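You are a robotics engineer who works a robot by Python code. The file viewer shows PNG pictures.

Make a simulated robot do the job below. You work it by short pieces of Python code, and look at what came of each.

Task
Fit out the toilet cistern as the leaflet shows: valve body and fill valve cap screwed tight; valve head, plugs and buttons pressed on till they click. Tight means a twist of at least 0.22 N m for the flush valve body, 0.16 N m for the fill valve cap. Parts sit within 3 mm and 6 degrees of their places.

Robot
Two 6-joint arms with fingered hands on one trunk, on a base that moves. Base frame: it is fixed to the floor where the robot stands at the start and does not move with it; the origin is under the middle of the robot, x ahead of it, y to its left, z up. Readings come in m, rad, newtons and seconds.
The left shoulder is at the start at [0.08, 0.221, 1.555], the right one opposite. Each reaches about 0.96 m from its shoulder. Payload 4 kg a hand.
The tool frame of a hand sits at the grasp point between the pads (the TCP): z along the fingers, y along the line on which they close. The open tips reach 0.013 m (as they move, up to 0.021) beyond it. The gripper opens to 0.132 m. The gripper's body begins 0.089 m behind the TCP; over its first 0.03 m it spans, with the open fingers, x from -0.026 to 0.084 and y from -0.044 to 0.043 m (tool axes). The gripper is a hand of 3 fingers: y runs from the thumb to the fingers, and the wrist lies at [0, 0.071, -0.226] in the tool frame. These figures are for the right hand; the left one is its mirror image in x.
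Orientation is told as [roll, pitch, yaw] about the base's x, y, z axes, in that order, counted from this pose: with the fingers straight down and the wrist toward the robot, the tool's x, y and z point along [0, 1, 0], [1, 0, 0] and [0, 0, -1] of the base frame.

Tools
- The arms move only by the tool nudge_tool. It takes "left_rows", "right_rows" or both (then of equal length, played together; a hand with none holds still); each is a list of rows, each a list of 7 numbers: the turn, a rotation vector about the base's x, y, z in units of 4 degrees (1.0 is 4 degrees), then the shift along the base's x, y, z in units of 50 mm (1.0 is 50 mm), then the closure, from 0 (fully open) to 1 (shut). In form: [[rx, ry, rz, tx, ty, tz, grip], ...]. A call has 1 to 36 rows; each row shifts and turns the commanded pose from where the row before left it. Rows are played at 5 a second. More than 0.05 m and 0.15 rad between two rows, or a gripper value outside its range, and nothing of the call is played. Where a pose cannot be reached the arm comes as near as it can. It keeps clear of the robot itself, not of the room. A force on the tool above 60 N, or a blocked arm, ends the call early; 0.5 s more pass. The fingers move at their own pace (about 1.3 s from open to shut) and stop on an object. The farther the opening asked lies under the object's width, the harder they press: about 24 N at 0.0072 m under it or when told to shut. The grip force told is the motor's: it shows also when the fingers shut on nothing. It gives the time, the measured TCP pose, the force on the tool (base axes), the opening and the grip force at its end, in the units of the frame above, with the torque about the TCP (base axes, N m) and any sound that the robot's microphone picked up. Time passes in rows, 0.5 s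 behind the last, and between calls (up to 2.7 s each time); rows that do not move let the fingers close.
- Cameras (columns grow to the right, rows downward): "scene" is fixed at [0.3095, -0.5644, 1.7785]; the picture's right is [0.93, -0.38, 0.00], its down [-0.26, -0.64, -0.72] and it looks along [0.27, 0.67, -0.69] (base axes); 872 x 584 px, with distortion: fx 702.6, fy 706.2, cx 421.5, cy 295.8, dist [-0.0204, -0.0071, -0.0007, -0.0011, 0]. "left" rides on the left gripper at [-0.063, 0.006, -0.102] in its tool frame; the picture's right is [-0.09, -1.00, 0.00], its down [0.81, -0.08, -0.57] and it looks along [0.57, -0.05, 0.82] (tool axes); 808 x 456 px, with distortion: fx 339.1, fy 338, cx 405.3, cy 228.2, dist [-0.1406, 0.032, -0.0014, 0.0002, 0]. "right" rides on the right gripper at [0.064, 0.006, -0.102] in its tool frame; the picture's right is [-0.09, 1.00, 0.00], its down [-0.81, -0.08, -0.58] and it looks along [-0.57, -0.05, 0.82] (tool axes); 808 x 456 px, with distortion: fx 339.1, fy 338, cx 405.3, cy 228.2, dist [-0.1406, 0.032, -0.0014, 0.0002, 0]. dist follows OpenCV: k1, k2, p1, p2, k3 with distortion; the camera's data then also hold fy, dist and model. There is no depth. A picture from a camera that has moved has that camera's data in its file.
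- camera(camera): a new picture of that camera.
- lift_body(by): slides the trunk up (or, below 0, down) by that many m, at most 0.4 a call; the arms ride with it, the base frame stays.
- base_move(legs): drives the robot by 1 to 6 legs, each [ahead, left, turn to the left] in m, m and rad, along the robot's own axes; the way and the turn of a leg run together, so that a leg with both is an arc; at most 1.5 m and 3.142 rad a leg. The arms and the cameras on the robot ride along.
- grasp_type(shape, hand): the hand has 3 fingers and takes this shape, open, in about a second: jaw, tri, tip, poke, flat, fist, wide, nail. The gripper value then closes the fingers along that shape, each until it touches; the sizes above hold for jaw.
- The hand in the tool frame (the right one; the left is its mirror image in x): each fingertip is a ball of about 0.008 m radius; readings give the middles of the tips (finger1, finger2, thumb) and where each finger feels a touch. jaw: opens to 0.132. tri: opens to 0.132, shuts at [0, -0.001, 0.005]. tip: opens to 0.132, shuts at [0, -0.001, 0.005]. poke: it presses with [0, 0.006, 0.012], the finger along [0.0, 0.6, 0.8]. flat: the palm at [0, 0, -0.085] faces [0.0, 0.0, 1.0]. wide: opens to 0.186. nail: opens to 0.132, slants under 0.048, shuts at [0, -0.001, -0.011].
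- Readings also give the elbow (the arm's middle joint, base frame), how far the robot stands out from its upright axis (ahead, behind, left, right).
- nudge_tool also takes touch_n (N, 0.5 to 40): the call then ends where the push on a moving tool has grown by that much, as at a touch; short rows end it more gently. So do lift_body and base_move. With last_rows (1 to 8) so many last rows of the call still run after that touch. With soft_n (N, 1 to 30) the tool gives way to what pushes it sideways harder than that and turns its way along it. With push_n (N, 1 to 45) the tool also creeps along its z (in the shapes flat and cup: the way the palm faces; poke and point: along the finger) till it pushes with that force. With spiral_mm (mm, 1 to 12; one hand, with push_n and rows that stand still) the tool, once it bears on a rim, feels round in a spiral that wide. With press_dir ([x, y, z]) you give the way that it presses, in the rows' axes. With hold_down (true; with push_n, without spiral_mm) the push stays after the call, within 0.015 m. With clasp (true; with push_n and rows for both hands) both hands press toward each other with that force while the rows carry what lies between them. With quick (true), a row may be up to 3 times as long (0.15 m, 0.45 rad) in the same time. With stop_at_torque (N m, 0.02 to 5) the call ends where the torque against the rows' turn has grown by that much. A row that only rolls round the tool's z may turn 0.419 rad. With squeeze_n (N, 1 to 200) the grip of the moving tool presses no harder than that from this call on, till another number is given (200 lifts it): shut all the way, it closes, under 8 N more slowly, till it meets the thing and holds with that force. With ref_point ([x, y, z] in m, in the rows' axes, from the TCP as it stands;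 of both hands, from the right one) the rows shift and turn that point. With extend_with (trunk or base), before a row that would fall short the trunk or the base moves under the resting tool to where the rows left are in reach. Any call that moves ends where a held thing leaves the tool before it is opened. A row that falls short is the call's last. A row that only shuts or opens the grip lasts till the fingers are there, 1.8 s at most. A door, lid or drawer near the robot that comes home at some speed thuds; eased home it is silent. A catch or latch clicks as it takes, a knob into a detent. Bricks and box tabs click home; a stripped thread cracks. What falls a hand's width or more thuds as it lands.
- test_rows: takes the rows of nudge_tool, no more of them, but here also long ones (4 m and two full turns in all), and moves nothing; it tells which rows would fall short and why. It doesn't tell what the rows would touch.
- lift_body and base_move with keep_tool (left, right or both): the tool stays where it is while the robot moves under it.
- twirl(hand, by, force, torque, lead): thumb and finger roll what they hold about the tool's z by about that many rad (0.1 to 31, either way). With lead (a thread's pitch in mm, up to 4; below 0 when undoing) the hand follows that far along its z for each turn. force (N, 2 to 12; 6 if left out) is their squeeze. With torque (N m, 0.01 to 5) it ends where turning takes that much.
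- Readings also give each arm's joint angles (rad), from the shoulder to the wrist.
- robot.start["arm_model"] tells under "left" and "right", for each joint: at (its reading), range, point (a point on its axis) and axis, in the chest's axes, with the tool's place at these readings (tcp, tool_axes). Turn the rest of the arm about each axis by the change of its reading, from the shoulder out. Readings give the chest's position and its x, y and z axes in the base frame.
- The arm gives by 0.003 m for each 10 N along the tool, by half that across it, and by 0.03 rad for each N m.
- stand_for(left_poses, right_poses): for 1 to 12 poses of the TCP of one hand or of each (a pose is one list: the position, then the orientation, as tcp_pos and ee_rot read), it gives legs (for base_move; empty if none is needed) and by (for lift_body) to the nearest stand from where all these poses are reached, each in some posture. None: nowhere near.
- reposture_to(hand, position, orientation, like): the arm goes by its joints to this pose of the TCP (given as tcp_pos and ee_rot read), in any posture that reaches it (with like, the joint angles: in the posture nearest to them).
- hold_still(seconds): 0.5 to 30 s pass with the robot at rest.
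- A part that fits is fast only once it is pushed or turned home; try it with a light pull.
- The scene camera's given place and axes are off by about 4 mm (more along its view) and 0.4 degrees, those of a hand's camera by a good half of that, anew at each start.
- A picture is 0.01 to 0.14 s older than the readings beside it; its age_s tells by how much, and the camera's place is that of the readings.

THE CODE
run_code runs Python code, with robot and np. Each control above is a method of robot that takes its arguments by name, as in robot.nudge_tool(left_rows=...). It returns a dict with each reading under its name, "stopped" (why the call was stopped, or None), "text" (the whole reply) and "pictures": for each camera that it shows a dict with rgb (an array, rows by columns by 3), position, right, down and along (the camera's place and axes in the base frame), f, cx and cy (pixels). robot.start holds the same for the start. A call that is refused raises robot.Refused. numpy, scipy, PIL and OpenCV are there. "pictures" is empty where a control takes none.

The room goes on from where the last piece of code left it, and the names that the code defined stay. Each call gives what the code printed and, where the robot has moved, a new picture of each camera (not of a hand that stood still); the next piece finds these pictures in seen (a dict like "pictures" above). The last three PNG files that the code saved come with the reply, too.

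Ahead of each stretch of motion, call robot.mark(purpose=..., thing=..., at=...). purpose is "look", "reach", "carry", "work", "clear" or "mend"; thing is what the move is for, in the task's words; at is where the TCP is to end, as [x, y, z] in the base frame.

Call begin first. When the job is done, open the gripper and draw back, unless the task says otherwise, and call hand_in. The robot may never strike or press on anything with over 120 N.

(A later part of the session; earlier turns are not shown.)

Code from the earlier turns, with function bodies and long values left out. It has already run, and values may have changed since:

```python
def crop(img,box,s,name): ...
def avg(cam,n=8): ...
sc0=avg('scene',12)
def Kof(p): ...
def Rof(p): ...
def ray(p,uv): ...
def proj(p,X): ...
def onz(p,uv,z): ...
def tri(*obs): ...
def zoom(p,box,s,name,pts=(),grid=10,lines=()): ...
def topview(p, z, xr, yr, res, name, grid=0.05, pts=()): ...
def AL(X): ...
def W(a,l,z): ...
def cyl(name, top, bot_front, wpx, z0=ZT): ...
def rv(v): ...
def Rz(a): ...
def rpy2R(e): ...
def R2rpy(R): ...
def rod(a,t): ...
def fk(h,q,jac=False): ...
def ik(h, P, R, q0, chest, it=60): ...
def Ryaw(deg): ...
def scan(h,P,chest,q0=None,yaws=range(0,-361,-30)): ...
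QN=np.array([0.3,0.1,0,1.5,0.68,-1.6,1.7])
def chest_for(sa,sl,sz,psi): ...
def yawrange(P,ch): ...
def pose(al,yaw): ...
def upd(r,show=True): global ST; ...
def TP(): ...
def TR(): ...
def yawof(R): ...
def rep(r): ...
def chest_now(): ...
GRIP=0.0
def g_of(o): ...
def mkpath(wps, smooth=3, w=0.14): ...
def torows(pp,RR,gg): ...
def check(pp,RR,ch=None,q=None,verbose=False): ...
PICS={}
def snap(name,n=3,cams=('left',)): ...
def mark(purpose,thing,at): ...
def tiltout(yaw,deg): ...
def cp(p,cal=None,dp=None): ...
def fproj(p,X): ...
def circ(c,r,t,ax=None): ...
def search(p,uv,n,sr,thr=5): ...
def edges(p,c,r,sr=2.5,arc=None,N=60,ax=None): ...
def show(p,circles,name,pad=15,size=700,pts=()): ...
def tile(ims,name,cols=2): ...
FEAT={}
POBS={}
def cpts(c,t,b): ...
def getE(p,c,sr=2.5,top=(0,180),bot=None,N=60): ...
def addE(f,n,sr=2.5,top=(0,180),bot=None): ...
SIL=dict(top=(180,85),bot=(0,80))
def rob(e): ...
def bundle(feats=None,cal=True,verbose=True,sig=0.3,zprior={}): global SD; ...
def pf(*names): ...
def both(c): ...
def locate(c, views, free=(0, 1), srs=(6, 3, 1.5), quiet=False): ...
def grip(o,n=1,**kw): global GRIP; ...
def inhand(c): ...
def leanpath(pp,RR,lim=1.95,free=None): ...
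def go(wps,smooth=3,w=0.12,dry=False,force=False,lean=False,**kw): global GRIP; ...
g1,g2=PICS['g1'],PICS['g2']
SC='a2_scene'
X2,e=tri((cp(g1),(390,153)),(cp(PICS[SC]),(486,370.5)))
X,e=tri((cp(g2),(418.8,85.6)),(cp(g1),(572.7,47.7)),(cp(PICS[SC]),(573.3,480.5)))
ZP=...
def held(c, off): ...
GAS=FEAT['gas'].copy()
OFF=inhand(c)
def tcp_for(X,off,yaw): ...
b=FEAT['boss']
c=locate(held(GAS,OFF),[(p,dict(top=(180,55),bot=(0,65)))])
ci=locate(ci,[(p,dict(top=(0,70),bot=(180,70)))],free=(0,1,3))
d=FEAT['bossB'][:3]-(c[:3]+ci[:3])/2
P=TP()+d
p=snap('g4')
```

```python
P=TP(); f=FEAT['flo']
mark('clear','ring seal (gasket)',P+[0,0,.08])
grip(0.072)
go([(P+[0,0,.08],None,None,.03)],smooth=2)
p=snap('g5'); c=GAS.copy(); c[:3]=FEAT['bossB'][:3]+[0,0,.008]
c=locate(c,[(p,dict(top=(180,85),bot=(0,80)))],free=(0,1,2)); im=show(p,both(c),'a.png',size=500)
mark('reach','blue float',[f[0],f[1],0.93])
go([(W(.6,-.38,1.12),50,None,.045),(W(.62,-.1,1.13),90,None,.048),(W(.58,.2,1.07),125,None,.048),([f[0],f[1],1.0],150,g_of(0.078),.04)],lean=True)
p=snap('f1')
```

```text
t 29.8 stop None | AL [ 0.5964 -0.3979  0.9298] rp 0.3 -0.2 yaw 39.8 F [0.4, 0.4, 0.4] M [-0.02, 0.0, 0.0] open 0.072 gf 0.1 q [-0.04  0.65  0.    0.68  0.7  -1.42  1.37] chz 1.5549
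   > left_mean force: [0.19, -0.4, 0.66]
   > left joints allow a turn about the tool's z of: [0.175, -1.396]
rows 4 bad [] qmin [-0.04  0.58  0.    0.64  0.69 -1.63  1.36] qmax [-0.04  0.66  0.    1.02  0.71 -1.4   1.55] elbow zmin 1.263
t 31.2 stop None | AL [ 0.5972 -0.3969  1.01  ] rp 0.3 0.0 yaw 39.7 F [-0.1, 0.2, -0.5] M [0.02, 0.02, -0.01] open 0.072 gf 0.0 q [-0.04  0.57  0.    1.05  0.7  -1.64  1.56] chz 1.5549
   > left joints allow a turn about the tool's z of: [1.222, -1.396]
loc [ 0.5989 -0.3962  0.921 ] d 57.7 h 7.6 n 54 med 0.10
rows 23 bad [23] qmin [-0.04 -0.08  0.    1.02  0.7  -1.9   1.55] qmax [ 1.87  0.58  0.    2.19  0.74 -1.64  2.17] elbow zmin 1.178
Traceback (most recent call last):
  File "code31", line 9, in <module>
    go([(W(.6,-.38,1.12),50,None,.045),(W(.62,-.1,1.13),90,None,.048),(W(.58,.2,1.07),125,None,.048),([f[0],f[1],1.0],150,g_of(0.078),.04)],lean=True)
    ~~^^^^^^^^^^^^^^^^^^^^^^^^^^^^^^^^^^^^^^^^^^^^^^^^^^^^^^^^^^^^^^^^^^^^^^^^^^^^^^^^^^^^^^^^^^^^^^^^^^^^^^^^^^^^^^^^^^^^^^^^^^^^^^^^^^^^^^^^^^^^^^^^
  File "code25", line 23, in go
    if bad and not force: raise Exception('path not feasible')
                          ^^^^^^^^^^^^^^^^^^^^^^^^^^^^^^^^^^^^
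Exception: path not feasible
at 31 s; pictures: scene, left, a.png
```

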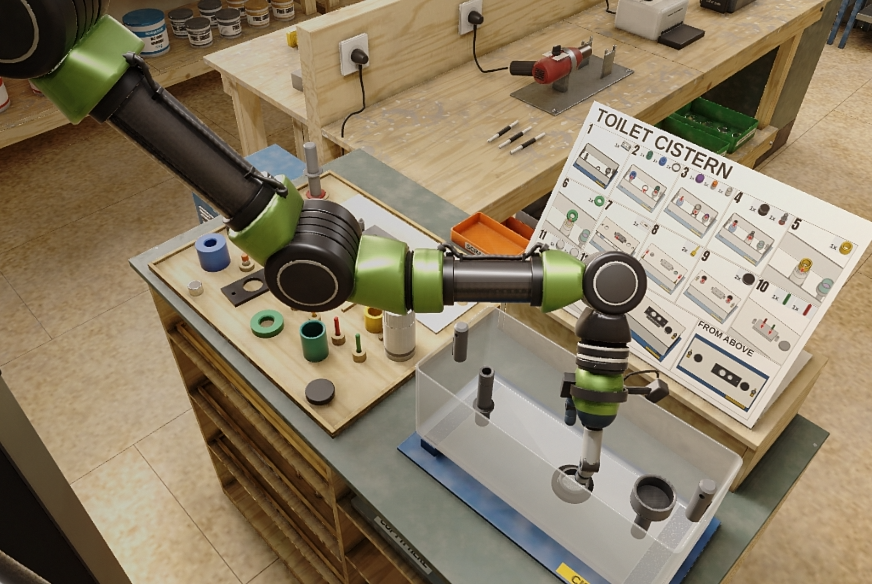

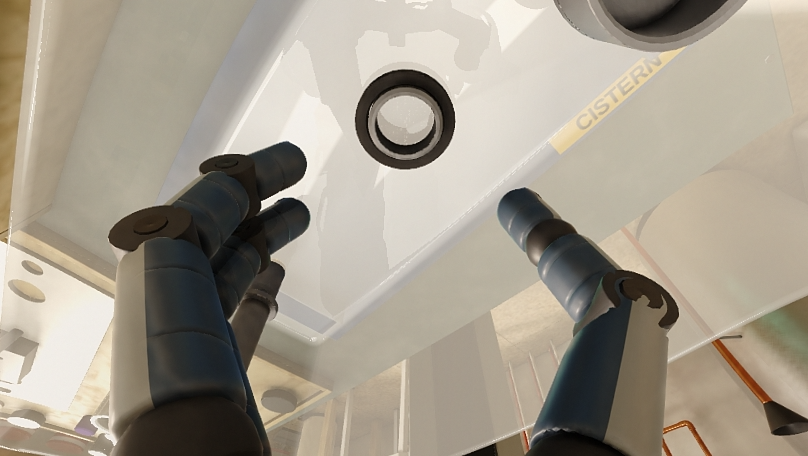

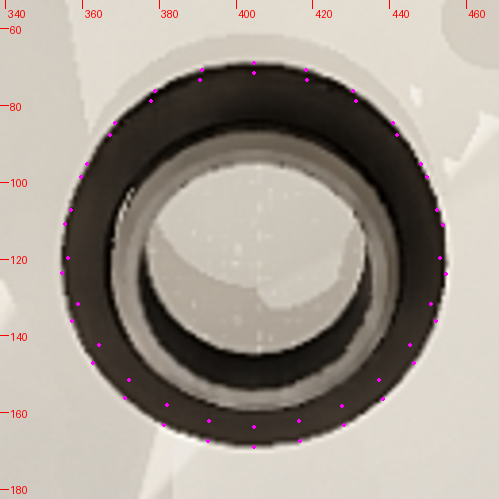

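```python
def qat(P,yaw,ch=None):
    q,ok=ik('left',P,Ryaw(yaw) if np.isscalar(yaw) else yaw,QN,ch or chest_now()); return ok,q.round(2)
for z in (0.93,0.99):
    for y in (80,100,110,120,130,190,200): print(z,y,*qat([f[0],f[1],z],y))
for dz in (0,0.03):
    ch=(chest_now()[0]+[0,0,dz],chest_now()[1])
    for z,ys in ((0.985,(25,35)),(1.03,(35,40)),(1.085,(45,55))):
        for y in ys: print(dz,z,y,*qat(W(.589,-.233,z),y,ch))
```

```text
0.93 80 False [ 1.77  0.25  0.    1.31  0.32 -2.01  0.51]
0.93 100 False [ 1.81  0.21  0.    1.35  0.5  -2.01  0.84]
0.93 110 True [ 1.83  0.19  0.    1.38  0.57 -2.    1.  ]
0.93 120 True [ 1.85  0.16  0.    1.42  0.62 -1.92  1.14]
0.93 130 True [ 1.86  0.13  0.    1.46  0.66 -1.82  1.28]
0.93 190 True [ 1.83 -0.06  0.    1.68  0.56 -1.18  2.16]
0.93 200 True [ 1.81 -0.08  0.    1.7   0.47 -1.09  2.36]
0.99 80 False [ 1.78  0.25  0.    1.52  0.37 -2.01  0.59]
0.99 100 False [ 1.82  0.21  0.    1.54  0.56 -2.01  0.95]
0.99 110 False [ 1.84  0.18  0.    1.57  0.62 -2.01  1.11]
0.99 120 False [ 1.85  0.16  0.    1.6   0.67 -2.01  1.26]
0.99 130 True [ 1.86  0.13  0.    1.64  0.7  -1.96  1.4 ]
0.99 190 True [ 1.83 -0.06  0.    1.85  0.53 -1.33  2.26]
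0.99 200 True [ 1.81 -0.08  0.    1.87  0.44 -1.24  2.44]
0 0.985 25 True [ 0.18  0.27  0.    1.42  0.66 -2.    1.23]
0 0.985 35 True [ 0.19  0.24  0.    1.47  0.69 -1.91  1.38]
0 1.03 35 True [ 0.19  0.25  0.    1.58  0.72 -2.01  1.47]
0 1.03 40 True [ 0.19  0.24  0.    1.6   0.73 -1.96  1.54]
0 1.085 45 False [ 0.19  0.26  0.    1.74  0.77 -2.01  1.72]
0 1.085 55 True [ 0.2   0.23  0.    1.78  0.75 -1.92  1.85]
0.03 0.985 25 True [ 0.18  0.28  0.    1.33  0.64 -1.93  1.18]
0.03 0.985 35 True [ 0.19  0.24  0.    1.38  0.67 -1.84  1.32]
0.03 1.03 35 True [ 0.19  0.24  0.    1.51  0.7  -1.94  1.41]
0.03 1.03 40 True [ 0.19  0.23  0.    1.53  0.71 -1.9   1.48]
0.03 1.085 45 True [ 0.19  0.24  0.    1.68  0.75 -1.96  1.66]
0.03 1.085 55 True [ 0.2   0.2   0.    1.72  0.73 -1.86  1.79]
at 31 s; pictures: none, as the robot has not moved
```

```python
mark('reach','blue float',[f[0],f[1],0.93])
upd(robot.lift_body(by=0.03))
go([(W(.6,-.38,1.12),50,None,.045),(W(.62,-.1,1.13),95,None,.048),(W(.58,.2,1.07),145,None,.048),([f[0],f[1],0.99],186,g_of(0.078),.04)],lean=True)
p=snap('f1')
F0=np.r_[f[:2],0.937,0.0295,0.048]
F0=locate(F0,[(p,SIL),(PICS['a1'],SIL),(sc0,SIL)],free=(0,1,2,3,4))
Fh=locate(np.r_[F0[:3],0.0115,0.01],[(p,dict(top=(0,180)))],free=(0,1,3))
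tile([show(p,both(F0)+[Fh],None),show(PICS['a1'],both(F0)+[Fh],None)],'a.png')
```

```text
t 32.2 stop None | AL [ 0.5963 -0.3961  1.0413] rp 0.3 -0.1 yaw 39.8 F [0.1, 0.1, 0.1] M [-0.02, 0.02, 0.0] open 0.072 gf 0.0 q [-0.04  0.57  0.    1.06  0.7  -1.65  1.57] chz 1.5823
rows 24 bad [] qmin [-0.04 -0.17  0.    1.05  0.57 -1.77  1.56] qmax [ 1.84  0.57  0.    2.17  0.71 -1.31  2.19] elbow zmin 1.206
t 38.1 stop None | AL [0.5062 0.3951 0.9897] rp -0.3 0.0 yaw 185.6 F [0.1, -0.2, 0.1] M [-0.03, 0.02, -0.02] open 0.0773 gf 0.0 q [ 1.84 -0.06  0.    1.76  0.58 -1.3   2.14] chz 1.5841
   > left joints allow a turn about the tool's z of: [0.175, -0.698]
loc [0.5043 0.3921 0.939 ] d 57.3 h 49.2 n 133 med 0.21
loc [0.5042 0.3928 0.939 ] d 22.7 h 10.0 n 60 med 0.08
at 38 s; pictures: scene, right, left, a.png
```

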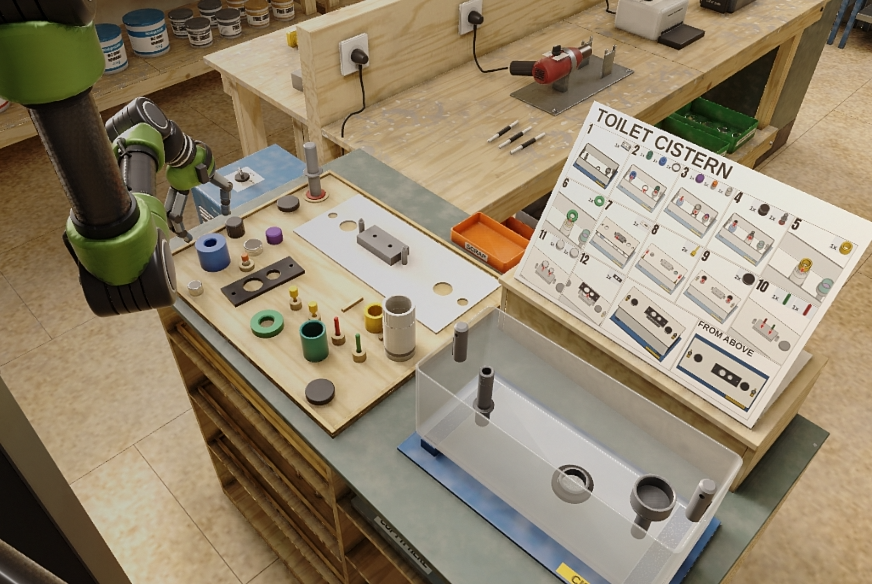

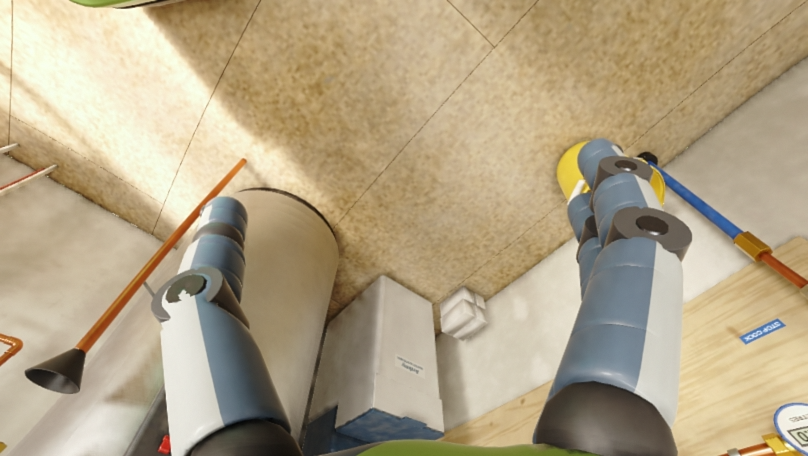

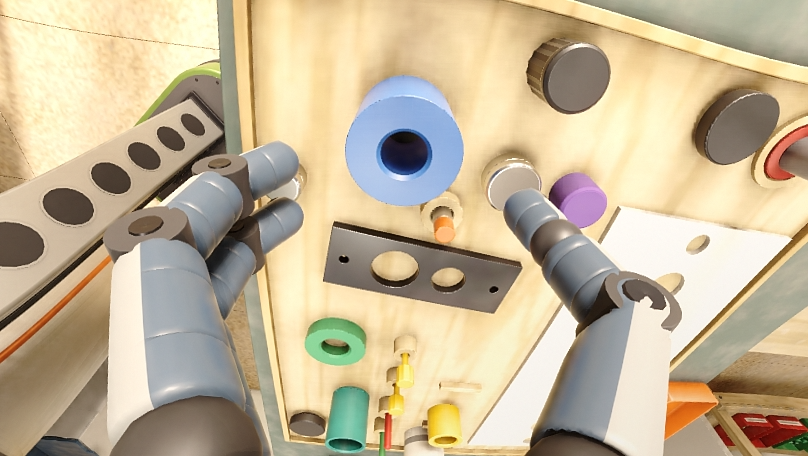

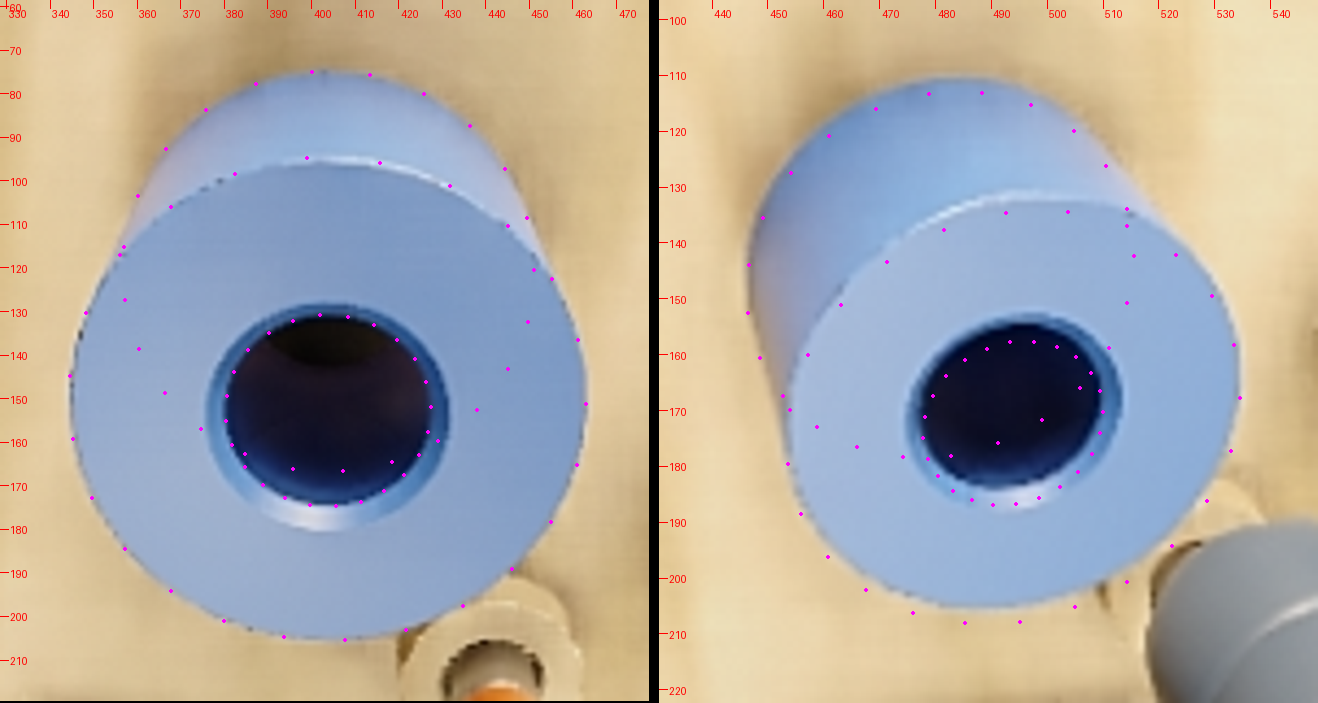

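```python
FEAT['flo']=np.r_[F0[:3],F0[3:]]
for k in [k for k in POBS if k[0]=='flo']: del POBS[k]
POBS['plA','f1']=np.array([344,259.3]); POBS['plB','f1']=np.array([494,289.7]); POBS['s1','f1']=np.array([698,244.]); POBS['cup','f1']=np.array([346.5,446.]); POBS['cap','f1']=np.array([579,78.]); POBS['tab','f1']=np.array([580.5,205.])
for sr in (4,1.5):
    for n in ('f1','a1','sc0'): addE('flo',n,min(sr,2) if n=='sc0' else sr,**SIL)
    bundle(zprior=ZP)
pf('flo','plA','plB','cap','tab','cup','pipe','boss')
f=FEAT['flo']
go([([f[0],f[1],0.96],None,None,.02),([f[0],f[1],0.934],None,None,.012)],smooth=2)
p=snap('f2'); c=locate(f,[(p,dict(top=(180,60),bot=(0,60)))]); print(inhand(c))
```

```text
cost 62.0 left [ 0.5  2.9 -3.3  0.7  1.  -0.1] +- [1.8 2.1 2.  1.  0.8 1. ] scene [-3.9 -0.6 -1.6 -2.  -2.2 -3.4]
   f1 [-1.1  0.1 -1.   0.1 -0.5 -0.1]   g1 [-1.2 -0.4  0.4  0.1 -0.4 -0.1]   g2 [-0.  -0.6 -0.3  0.2  0.   0.1]   g3 [ 0.6  0.4  0.1 -0.3  0.4 -0. ]
cost 61.4 left [ 0.4  2.8 -3.3  0.7  1.  -0.2] +- [1.8 2.1 2.  1.  0.8 1. ] scene [-4.  -0.6 -1.5 -2.  -2.1 -3.5]
   f1 [-1.1  0.1 -1.   0.1 -0.5 -0.1]   g1 [-1.2 -0.4  0.4  0.1 -0.4 -0.1]   g2 [-0.  -0.6 -0.3  0.2  0.   0.1]   g3 [ 0.6  0.4  0.1 -0.3  0.4 -0. ]
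flo     [0.5056 0.393  0.9379] d 57.6 h 49.0 sd [0.8 0.9 0.9] f1:54/0.13 a1:54/0.10 sc0:54/0.11
plA     [0.4794 0.2853 0.8964] d 7.4 h 10.0 sd [0.8 0.8 1. ] 
plB     [0.6025 0.2749 0.8967] d 7.4 h 10.0 sd [0.9 0.8 0.9] 
cap     [0.5855 0.4435 0.9181] d 32.0 h 10.0 sd [1.2 1.  1.6] 
tab     [0.6294 0.3699 0.9087] d 30.0 h 10.0 sd [1.4 1.  1.5] 
cup     [0.5025 0.0684 0.9473] d 35.3 h 10.0 sd [0.6 0.6 0.7] a1:60/0.16 a2:60/0.12 a3:60/0.21 sc0:60/0.09
pipe    [ 0.589  -0.2343  1.0281] d 13.7 h 10.0 sd [0.8 0.9 1.1] g1:39/0.14 a2_scene:60/0.23
boss    [ 0.5988 -0.3987  0.9291] d 33.8 h 12.0 sd [0.9 0.9 1.2] g1:60/0.13 g2:60/0.15 a2_scene:23/0.14
rows 5 bad [] qmin [ 1.83 -0.06  0.    1.59  0.57 -1.29  2.05] qmax [ 1.83 -0.05  0.    1.76  0.6  -1.16  2.14] elbow zmin 1.208
t 39.4 stop None | AL [0.505  0.3918 0.9341] rp -0.3 0.0 yaw 185.6 F [-0.8, -0.3, 0.1] M [-0.02, -0.04, 0.02] open 0.0773 gf 0.0 q [ 1.84 -0.06  0.    1.6   0.61 -1.17  2.05] chz 1.5841
   > left joints allow a turn about the tool's z of: [0.349, -0.698]
loc [0.5073 0.3932 0.9379] d 57.6 h 49.0 n 40 med 0.39
[-0.0012 -0.0024 -0.0037]
at 39 s; pictures: scene, left
```

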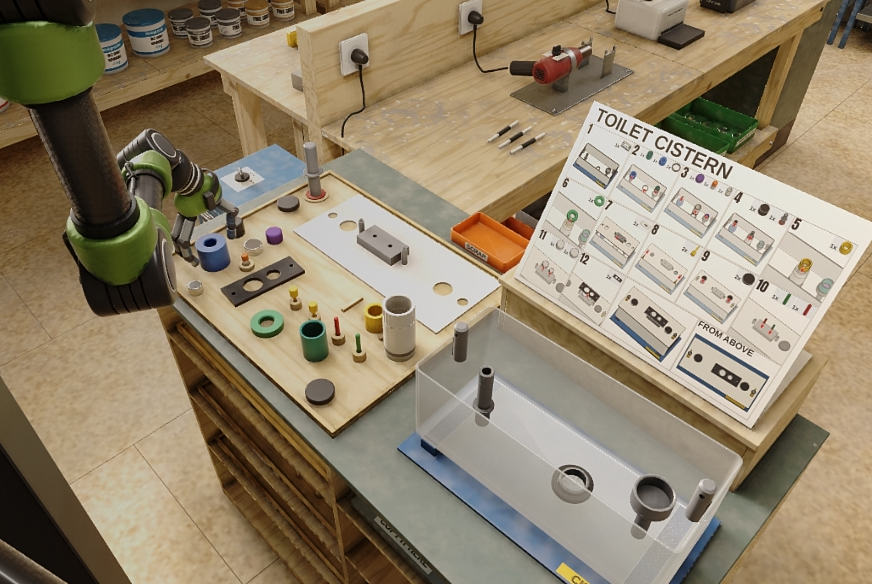

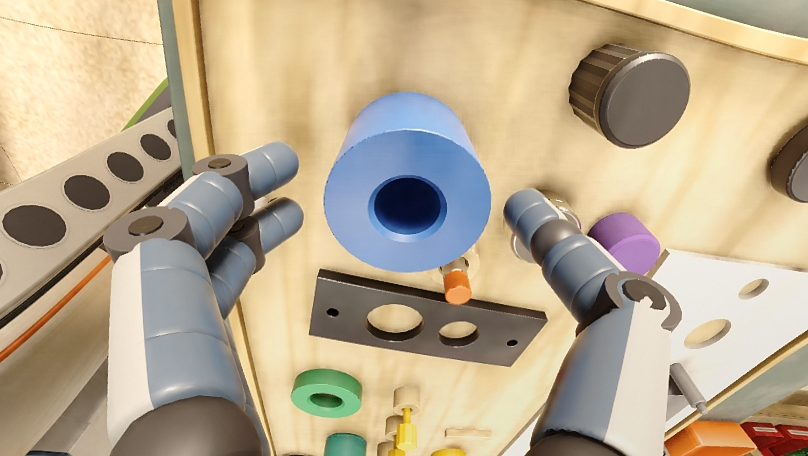

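```python
def close_on(c,width,sq,want=(0,0.0015),under=0.012,dz=0):
    global GRIP
    e=inhand(c); d=TR()@np.array([e[0]-want[0],e[1]-want[1],0])+[0,0,dz]
    g1=g_of(max(0,width-under)); rows=[[0,0,0,*map(float,d/0.05),GRIP],[0,0,0,0,0,0,g1]] if np.linalg.norm(d)>0.0007 else [[0,0,0,0,0,0,g1]]
    GRIP=g1; return upd(robot.nudge_tool(left_rows=rows,squeeze_n=sq))
close_on(c,0.0576,14)
p=snap('f3'); c=locate(c,[(p,dict(top=(180,50),bot=(0,60)))]); OFF=inhand(c); print(OFF)
pipe=FEAT['pipe']; P=TP()
mark('carry','blue float onto the fill pipe',[pipe[0],pipe[1],0.99])
go([(P+[0,0,.05],None,None,.02),(W(.56,.25,1.10),155,None,.048),(W(.61,-.05,1.16),95,None,.048),(W(.595,-.225,1.155),62,None,.04),([pipe[0],pipe[1],1.125],54,None,.02)],lean=True)
p=snap('f4'); s=snap('f4',cams=('scene',),n=4)
```

```text
t 40.7 stop None | AL [0.5085 0.3932 0.9329] rp -0.3 0.0 yaw 185.6 F [0.7, 0.1, 0.5] M [0.01, 0.0, -0.02] open 0.0506 gf 14.0 q [ 1.83 -0.05  0.    1.59  0.61 -1.16  2.05] chz 1.5841
   > left_touch: [[-0.0091, 0.0286, 0.0046], [0.0086, 0.028, 0.0048], [-0.0003, -0.0266, 0.0046]]
   > left joints allow a turn about the tool's z of: [1.571, -0.698]
loc [0.5072 0.3919 0.9379] d 57.6 h 49.0 n 36 med 0.22
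[ 0.0012  0.0014 -0.005 ]
rows 25 bad [] qmin [ 0.19 -0.15  0.    1.58  0.57 -1.95  1.86] qmax [ 1.82  0.25  0.    2.25  0.76 -1.15  2.18] elbow zmin 1.208
t 46.7 stop None | AL [ 0.5895 -0.236   1.1242] rp 0.3 0.1 yaw 54.1 F [0.1, 0.1, -0.4] M [0.05, 0.03, 0.01] open 0.0499 gf 14.4 q [ 0.19  0.24  0.    1.8   0.77 -1.96  1.87] chz 1.5821
   > left_touch: [[-0.0088, 0.0288, 0.0052], [0.0093, 0.0276, 0.0058], [-0.0001, -0.0273, 0.0038]]
   > left joints allow a turn about the tool's z of: [0.0, -1.222]
at 47 s; pictures: scene, left
```

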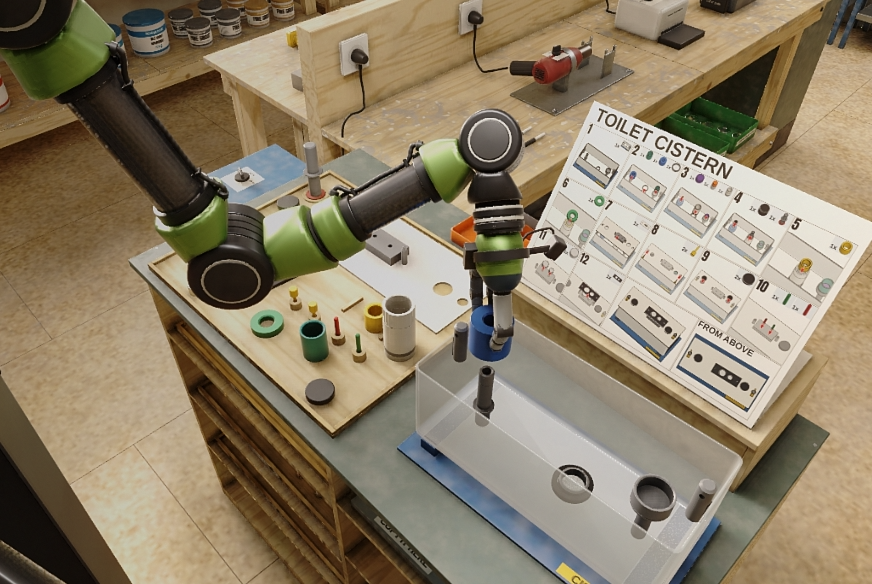

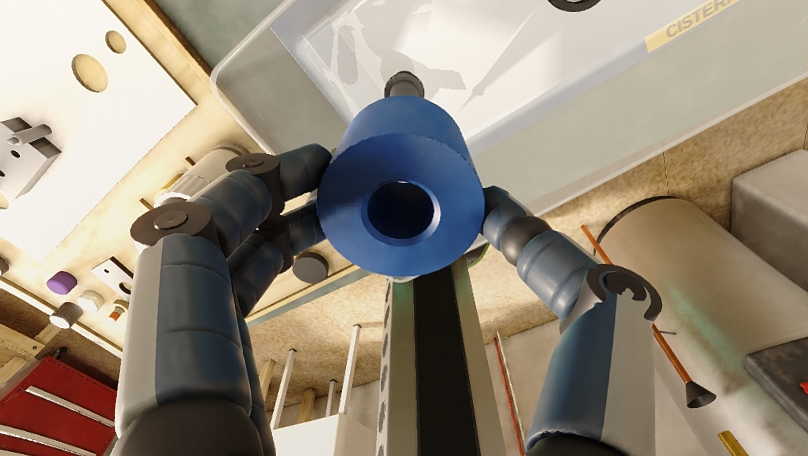

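```python
FLO=FEAT['flo'].copy()
c=held(FLO,OFF)
ct=locate(c,[(p,dict(top=(0,180)))],free=(0,1,2),srs=(3,1.5)); cb=locate(ct,[(p,dict(top=None,bot=(0,60)))],srs=(3,1.5))
cs=locate(ct,[(s,dict(top=None,bot=(0,80)))],srs=(2,1.5))
print('pipe',AL(pipe[:3]))
col=locate(np.r_[pipe[:2],0.955,0.015,0.004],[(PICS[SC],dict(top=(90,50),bot=(0,85))),(PICS[SC],dict(top=(-90,50)))],free=(2,3),srs=(2,1.5))
col2=locate(col,[(p,dict(top=None,bot=(0,85)))],srs=(3,1.5))
tile([show(p,[ct,both(cb)[1]]+both(col2),None),show(s,[both(cs)[1],pipe]+both(col),None)],'a.png')
```

```text
loc [ 0.5911 -0.2343  1.1289] d 57.6 h 49.0 n 41 med 0.18
loc [ 0.5906 -0.2342  1.1289] d 57.6 h 49.0 n 20 med 0.11
loc [ 0.5903 -0.2343  1.1289] d 57.6 h 49.0 n 26 med 0.08
pipe [ 0.589  -0.2343  1.0281]
loc [ 0.589  -0.2343  0.9531] d 31.8 h 4.0 n 58 med 0.28
loc [ 0.59   -0.2339  0.9531] d 31.8 h 4.0 n 28 med 0.20
at 47 s; pictures: a.png
```

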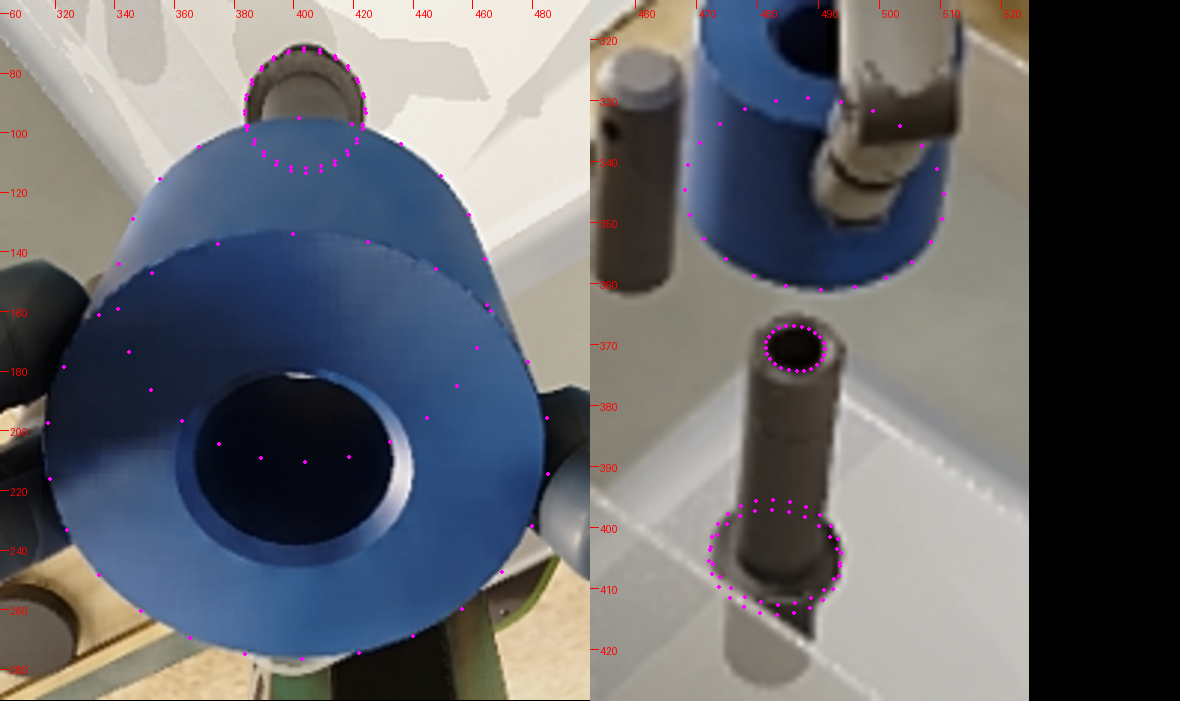

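```python
OFF=inhand(np.r_[(cb[:2]+cs[:2])/2,ct[2]]); ax=(pipe[:2]+col2[:2])/2
def at(z,yaw,xy=None,off=None):
    xy=ax if xy is None else xy; P=tcp_for([xy[0],xy[1],0],OFF if off is None else off,yaw); P[2]=z; return P
go([(at(1.085,45),45,None,.015)],smooth=2)
go([(at(1.06,40),40,None,.004),(at(1.01,33),33,None,.005),(at(0.991,33),33,None,.003)],smooth=1,touch_n=4)
p=snap('f5')
```

```text
rows 4 bad [] qmin [ 0.19  0.24  0.    1.68  0.75 -1.96  1.66] qmax [ 0.19  0.25  0.    1.79  0.76 -1.95  1.87] elbow zmin 1.228
t 48.1 stop None | AL [ 0.5885 -0.234   1.0851] rp 0.1 0.1 yaw 45.1 F [-0.3, 0.2, 0.2] M [-0.03, -0.02, 0.02] open 0.0499 gf 14.1 q [ 0.19  0.23  0.    1.7   0.76 -1.96  1.67] chz 1.5821
   > left_touch: [[-0.0086, 0.0287, 0.0047], [0.0087, 0.0278, 0.0044], [0.0004, -0.027, 0.0041]]
   > left joints allow a turn about the tool's z of: [0.0, -1.396]
rows 23 bad [] qmin [ 0.18  0.24  0.    1.39  0.67 -1.96  1.31] qmax [ 0.19  0.25  0.    1.69  0.75 -1.88  1.66] elbow zmin 1.227
t 53.2 stop stopped in row 23 (left hand): the force on the tool changed by as much as was asked; the commanded pose now lies on the row's line, as far along as the tool got | AL [ 0.5889 -0.235   0.9977] rp 0.1 -0.1 yaw 33.2 F [0.0, 1.7, 0.3] M [-0.03, 0.01, 0.03] open 0.0501 gf 13.6 q [ 0.18  0.24  0.    1.43  0.68 -1.89  1.33] chz 1.582
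   > left_touch: [[-0.009, 0.0287, 0.0048], [0.0093, 0.0281, 0.0048], [0.0001, -0.0271, 0.0045]]
   > left joints allow a turn about the tool's z of: [0.175, -1.571]
   > stopped in row 23 (left hand): the force on the tool changed by as much as was asked; the commanded pose now lies on the row's line, as far along as the tool got
at 53 s; pictures: scene, left
```

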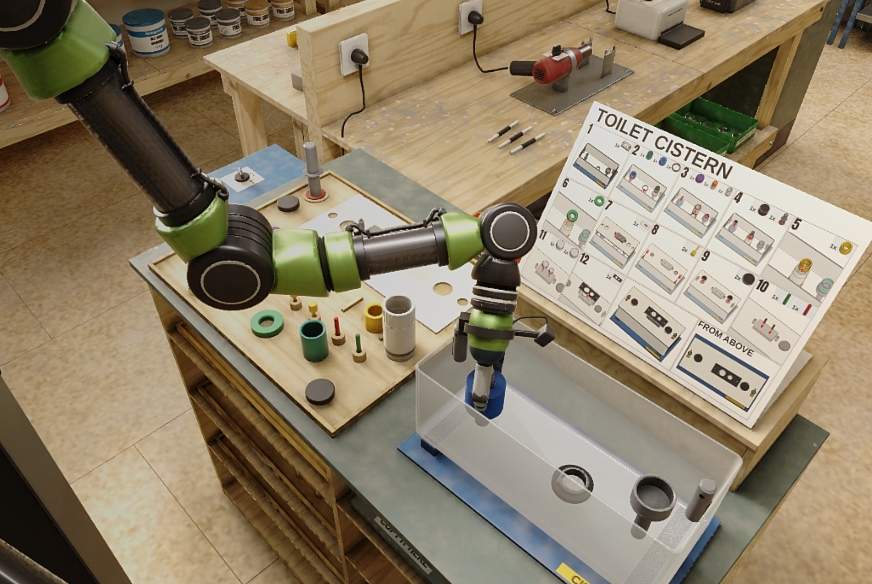

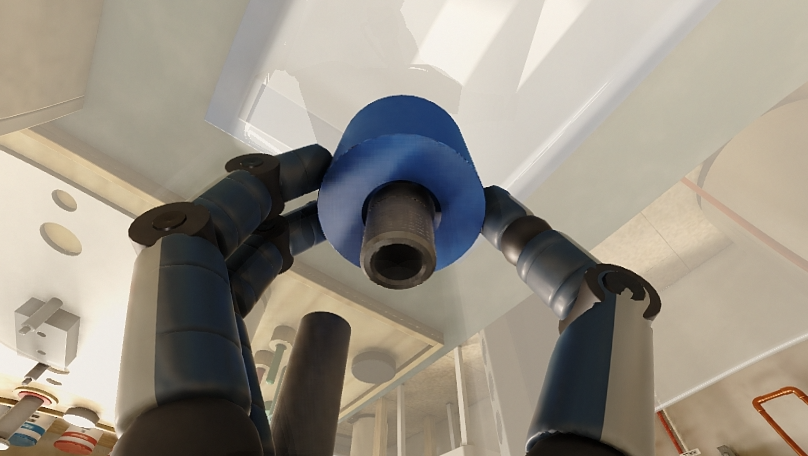

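```python
P=TP(); mark('clear','blue float',P+[0,0,.1])
grip(0.066)
go([(P+[0,0,.045],36,None,.02),(P+[0,0,.085],44,None,.02)],smooth=2)
p6=snap('f6')
cu=FEAT['cup']; mark('reach','green cup',[cu[0],cu[1],0.943])
go([(W(.59,-.22,1.125),58,None,.03),(W(.56,-.06,1.115),100,None,.045),([cu[0],cu[1],1.0],118,g_of(0.062),.04)],lean=True)
p=snap('c1')
CUP=locate(np.r_[cu[:3],0.0213,0.058],[(p,SIL),(PICS['a2'],SIL),(sc0,SIL)],free=(0,1,2,3,4))
pp_=locate(pipe,[(p6,dict(top=(0,180)))],free=(0,1,3)); 
tile([show(p,both(CUP),None),show(p6,[pp_],None,pad=60)],'a.png')
```

```text
t 54.5 stop None | AL [ 0.5887 -0.2354  0.9979] rp -0.1 -0.1 yaw 33.2 F [-0.9, 0.9, 0.4] M [0.0, -0.01, -0.02] open 0.0649 gf 0.0 q [ 0.18  0.24  0.    1.43  0.68 -1.89  1.33] chz 1.5821
   > left_mean force: [-0.09, 0.51, 0.02]
   > left joints allow a turn about the tool's z of: [0.175, -1.571]
rows 6 bad [] qmin [ 0.18  0.24  0.    1.41  0.68 -1.97  1.33] qmax [ 0.19  0.25  0.    1.67  0.75 -1.89  1.64] elbow zmin 1.228
t 56.2 stop None | AL [ 0.5882 -0.2363  1.0827] rp -0.1 0.1 yaw 43.8 F [-0.4, 0.0, 0.4] M [-0.01, 0.0, 0.02] open 0.0649 gf 0.1 q [ 0.19  0.24  0.    1.69  0.75 -1.97  1.65] chz 1.5821
   > left joints allow a turn about the tool's z of: [0.0, -1.396]
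lean [0, 2, 2, 0, 0, 0, 0, 0, 0, 0, 0, 0, 0, 0, 0, 0]
rows 15 bad [] qmin [ 0.19 -0.44  0.    1.67  0.64 -1.97  1.64] qmax [ 1.05  0.24  0.    2.23  0.76 -1.52  2.16] elbow zmin 1.206
t 59.6 stop None | AL [0.5026 0.0683 1.0011] rp -0.2 0.0 yaw 117.9 F [0.5, -0.4, -0.2] M [0.02, 0.01, -0.02] open 0.0626 gf 0.0 q [ 1.06 -0.44  0.    2.12  0.69 -1.52  1.8 ] chz 1.5832
   > left joints allow a turn about the tool's z of: [0.698, -0.175]
loc [0.5023 0.0681 0.9446] d 40.2 h 56.7 n 149 med 0.28
loc [ 0.5908 -0.2354  1.0281] d 14.1 h 10.0 n 60 med 0.19
at 60 s; pictures: scene, left, a.png
```

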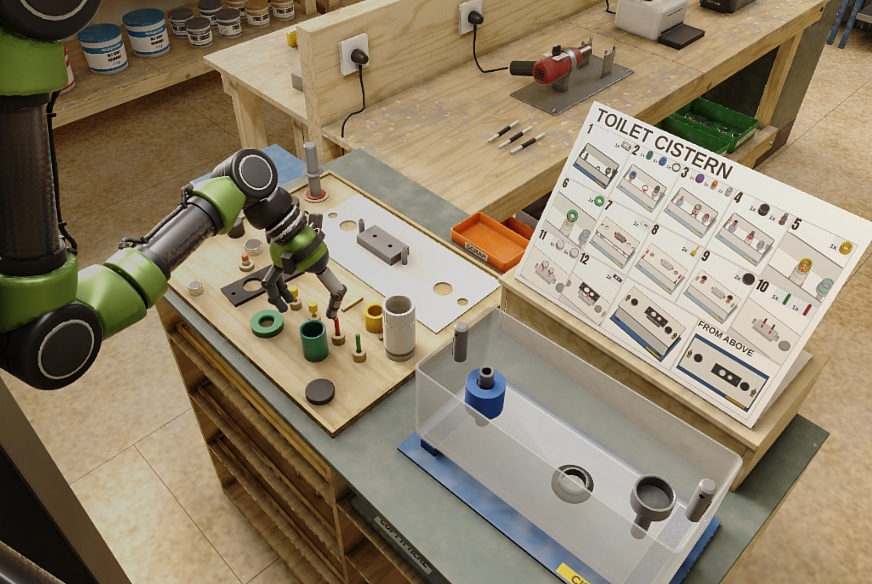

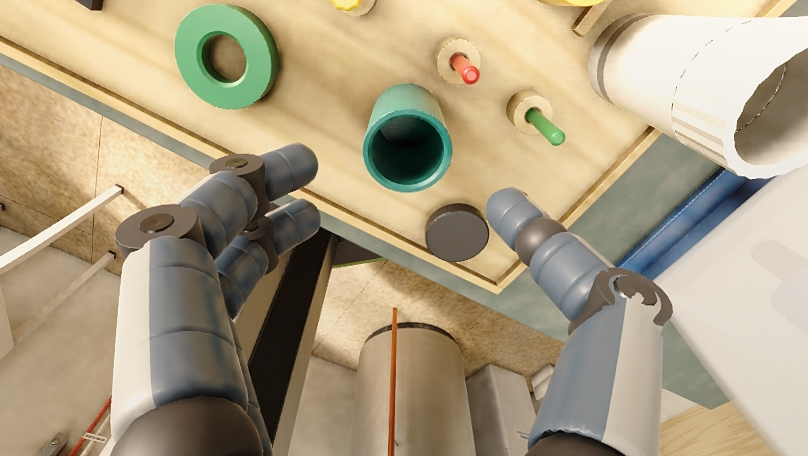

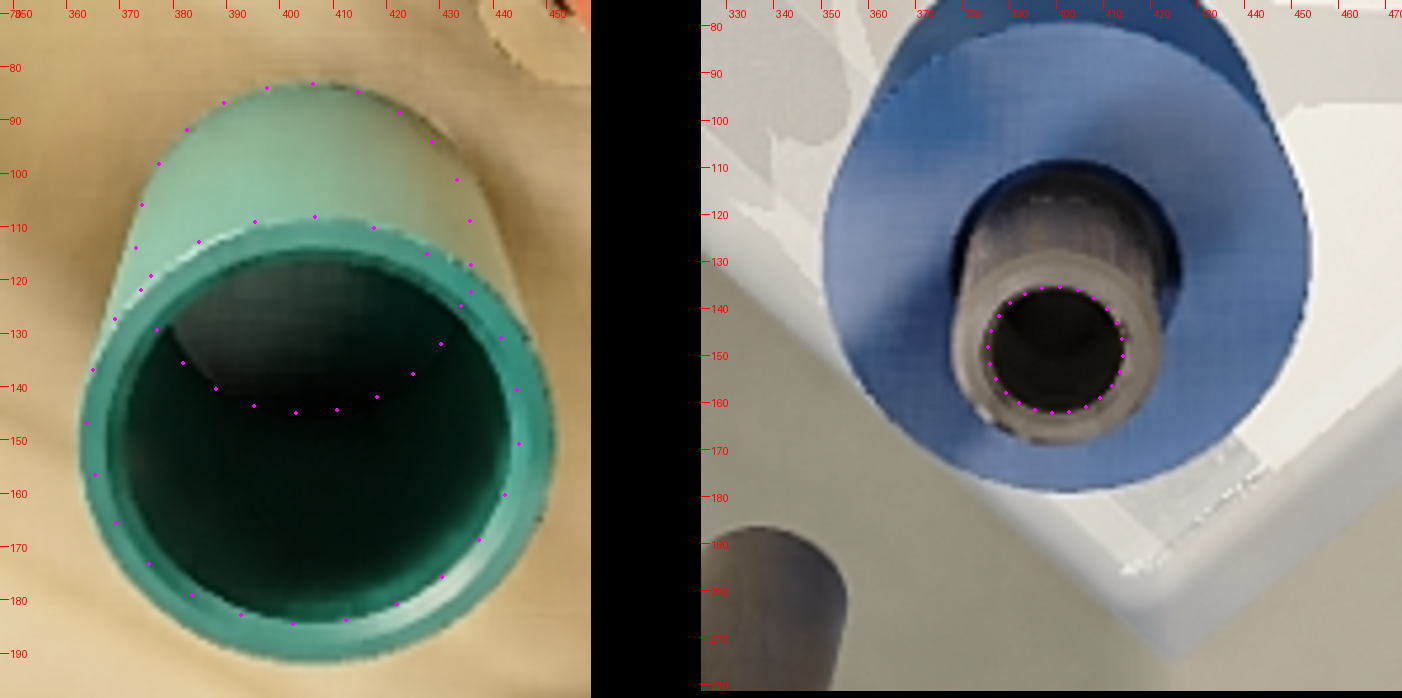

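```python
for sr in (4,1.5):
    addE('cup','c1',sr); addE('pipe','f6',sr); bundle(zprior=ZP,verbose=sr<2)
pf('cup','pipe'); cu=FEAT['cup']
CUP=locate(np.r_[cu[:3],0.0218,0.058],[(p,SIL)],free=(3,4),srs=(2,1.5))
go([([cu[0],cu[1],0.968],None,None,.02),([cu[0],cu[1],0.943],None,None,.012)],smooth=2)
p=snap('c2'); c=locate(cu,[(p,dict(top=(0,180)))]); print(inhand(c))
```

```text
cost 73.2 left [ 1.2  3.  -4.2  1.3  1.   0.1] +- [1.7 2.  1.8 0.8 0.7 0.9] scene [-4.4 -0.7 -1.7 -1.5 -1.4 -3.1]
   f6 [ 1.3 -0.1 -0.   0.1  0.8  0.2]   g1 [-1.8 -0.5 -0.1  0.3 -0.8 -0.2]   g2 [-0.7 -0.6 -0.2  0.2 -0.2 -0. ]   g3 [ 0.4  0.4  0.1 -0.3  0.3 -0.1]
cup     [0.5027 0.0678 0.9473] d 35.4 h 10.0 sd [0.6 0.6 0.7] a1:60/0.18 a2:60/0.11 a3:60/0.18 sc0:60/0.08 c1:47/0.65
pipe    [ 0.5892 -0.235   1.028 ] d 13.9 h 10.0 sd [0.7 0.8 1.1] g1:39/0.14 a2_scene:60/0.27 f6:53/0.10
loc [0.5027 0.0678 0.9473] d 42.6 h 52.2 n 40 med 0.58
rows 5 bad [] qmin [ 1.05 -0.44  0.    1.94  0.68 -1.51  1.71] qmax [ 1.05 -0.42  0.    2.11  0.69 -1.38  1.81] elbow zmin 1.226
t 61.1 stop None | AL [0.5017 0.0696 0.943 ] rp -0.3 -0.1 yaw 117.8 F [-0.5, 0.1, -0.4] M [-0.02, -0.02, 0.0] open 0.0624 gf 0.0 q [ 1.06 -0.43  0.    1.94  0.7  -1.39  1.69] chz 1.5832
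   > left joints allow a turn about the tool's z of: [1.047, -0.349]
loc [0.5031 0.0679 0.9473] d 35.4 h 10.0 n 56 med 0.26
[-0.0005 -0.0021 -0.0043]
at 61 s; pictures: scene, left
```

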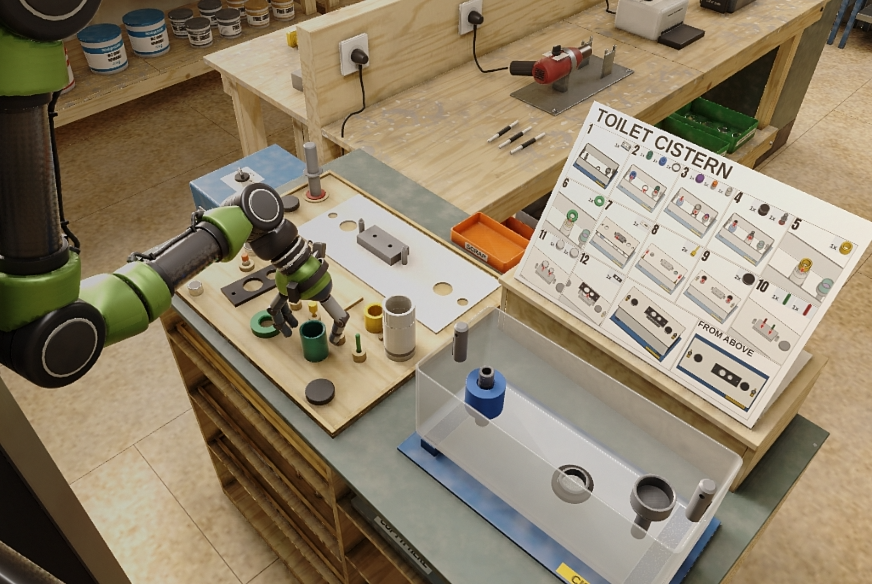

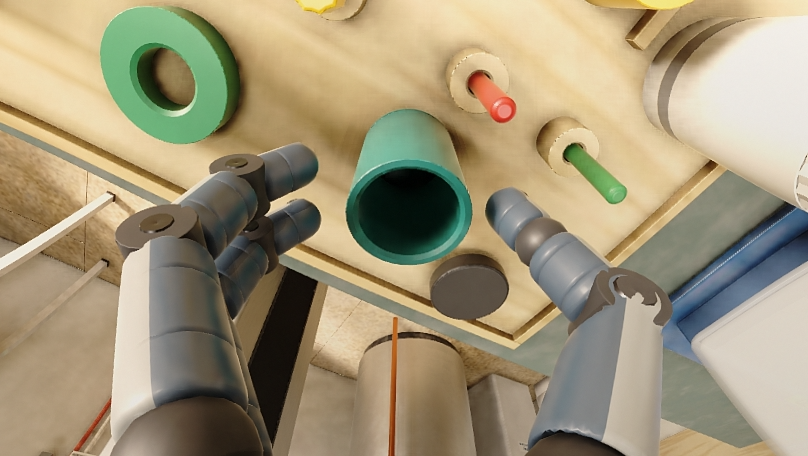

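```python
close_on(c,0.0425,14)
p=snap('c3'); c=locate(c,[(p,dict(top=(0,180)))]); OFF=inhand(c); print(OFF)
for z in (1.0,1.01,1.02): print(z,AL(onz(cp(PICS[SC]),(654.5,492),z)))
H0=np.r_[onz(cp(PICS[SC]),(654.5,492),1.012),0.0225,0.02]
H0=locate(H0,[(PICS[SC],dict(top=(0,180)))],free=(0,1,3),srs=(2,1.5))
tile([show(PICS[n],both(H0),None,pad=40,size=600) for n in (SC,'g1','g5','g2')],'a.png')
for tz in (1.583,1.5,1.48):
    ch=(np.r_[chest_now()[0][:2],tz],chest_now()[1])
    for z in (1.2,1.12,1.04):
        print(tz,z,[(y,*qat(W(.605,-.504,z),y,ch)) for y in (45,55)])
```

```text
t 62.6 stop None | AL [0.5045 0.067  0.9439] rp -0.3 -0.1 yaw 117.9 F [-0.3, -0.5, 0.3] M [0.0, -0.01, 0.0] open 0.0386 gf 9.6 q [ 1.04 -0.42  0.    1.94  0.69 -1.38  1.7 ] chz 1.5832
   > left_touch: [[-0.0095, 0.021, 0.0047], [0.0103, 0.0218, 0.0051], [0.0007, -0.0203, 0.0049]]
   > left joints allow a turn about the tool's z of: [1.047, -0.175]
loc [0.5006 0.0681 0.9473] d 35.4 h 10.0 n 54 med 0.34
[ 0.0029  0.0028 -0.0034]
1.0 [ 0.6138 -0.5013  1.    ]
1.01 [ 0.607 -0.503  1.01 ]
1.02 [ 0.6001 -0.5048  1.02  ]
loc [ 0.6054 -0.5035  1.012 ] d 44.9 h 20.0 n 60 med 0.10
1.583 1.2 [(45, True, array([-0.14,  0.91,  0.  ,  0.89,  0.69, -1.66,  1.83])), (55, True, array([-0.14,  0.86,  0.  ,  0.98,  0.66, -1.59,  1.99]))]
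1.583 1.12 [(45, True, array([-0.14,  0.91,  0.  ,  0.66,  0.69, -1.48,  1.68])), (55, True, array([-0.14,  0.84,  0.  ,  0.79,  0.67, -1.42,  1.86]))]
1.583 1.04 [(45, False, array([-0.14,  1.08,  0.  ,  0.09,  0.75, -1.17,  1.41])), (55, False, array([-0.14,  1.01,  0.  ,  0.21,  0.75, -1.1 ,  1.58]))]
1.5 1.2 [(45, True, array([-0.14,  0.98,  0.  ,  1.  ,  0.71, -1.8 ,  1.94])), (55, True, array([-0.14,  0.94,  0.  ,  1.08,  0.67, -1.73,  2.1 ]))]
1.5 1.12 [(45, True, array([-0.14,  0.91,  0.  ,  0.9 ,  0.69, -1.67,  1.83])), (55, True, array([-0.14,  0.86,  0.  ,  0.99,  0.66, -1.59,  1.99]))]
1.5 1.04 [(45, True, array([-0.14,  0.91,  0.  ,  0.67,  0.69, -1.49,  1.68])), (55, True, array([-0.14,  0.84,  0.  ,  0.8 ,  0.67, -1.42,  1.86]))]
1.48 1.2 [(45, True, array([-0.14,  1.  ,  0.  ,  1.02,  0.72, -1.83,  1.97])), (55, True, array([-0.14,  0.96,  0.  ,  1.1 ,  0.67, -1.76,  2.12]))]
1.48 1.12 [(45, True, array([-0.14,  0.92,  0.  ,  0.93,  0.7 , -1.7 ,  1.86])), (55, True, array([-0.14,  0.88,  0.  ,  1.02,  0.66, -1.63,  2.02]))]
1.48 1.04 [(45, True, array([-0.14,  0.9 ,  0.  ,  0.75,  0.69, -1.54,  1.73])), (55, True, array([-0.14,  0.84,  0.  ,  0.86,  0.66, -1.47,  1.9 ]))]
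at 63 s; pictures: scene, left, a.png
```

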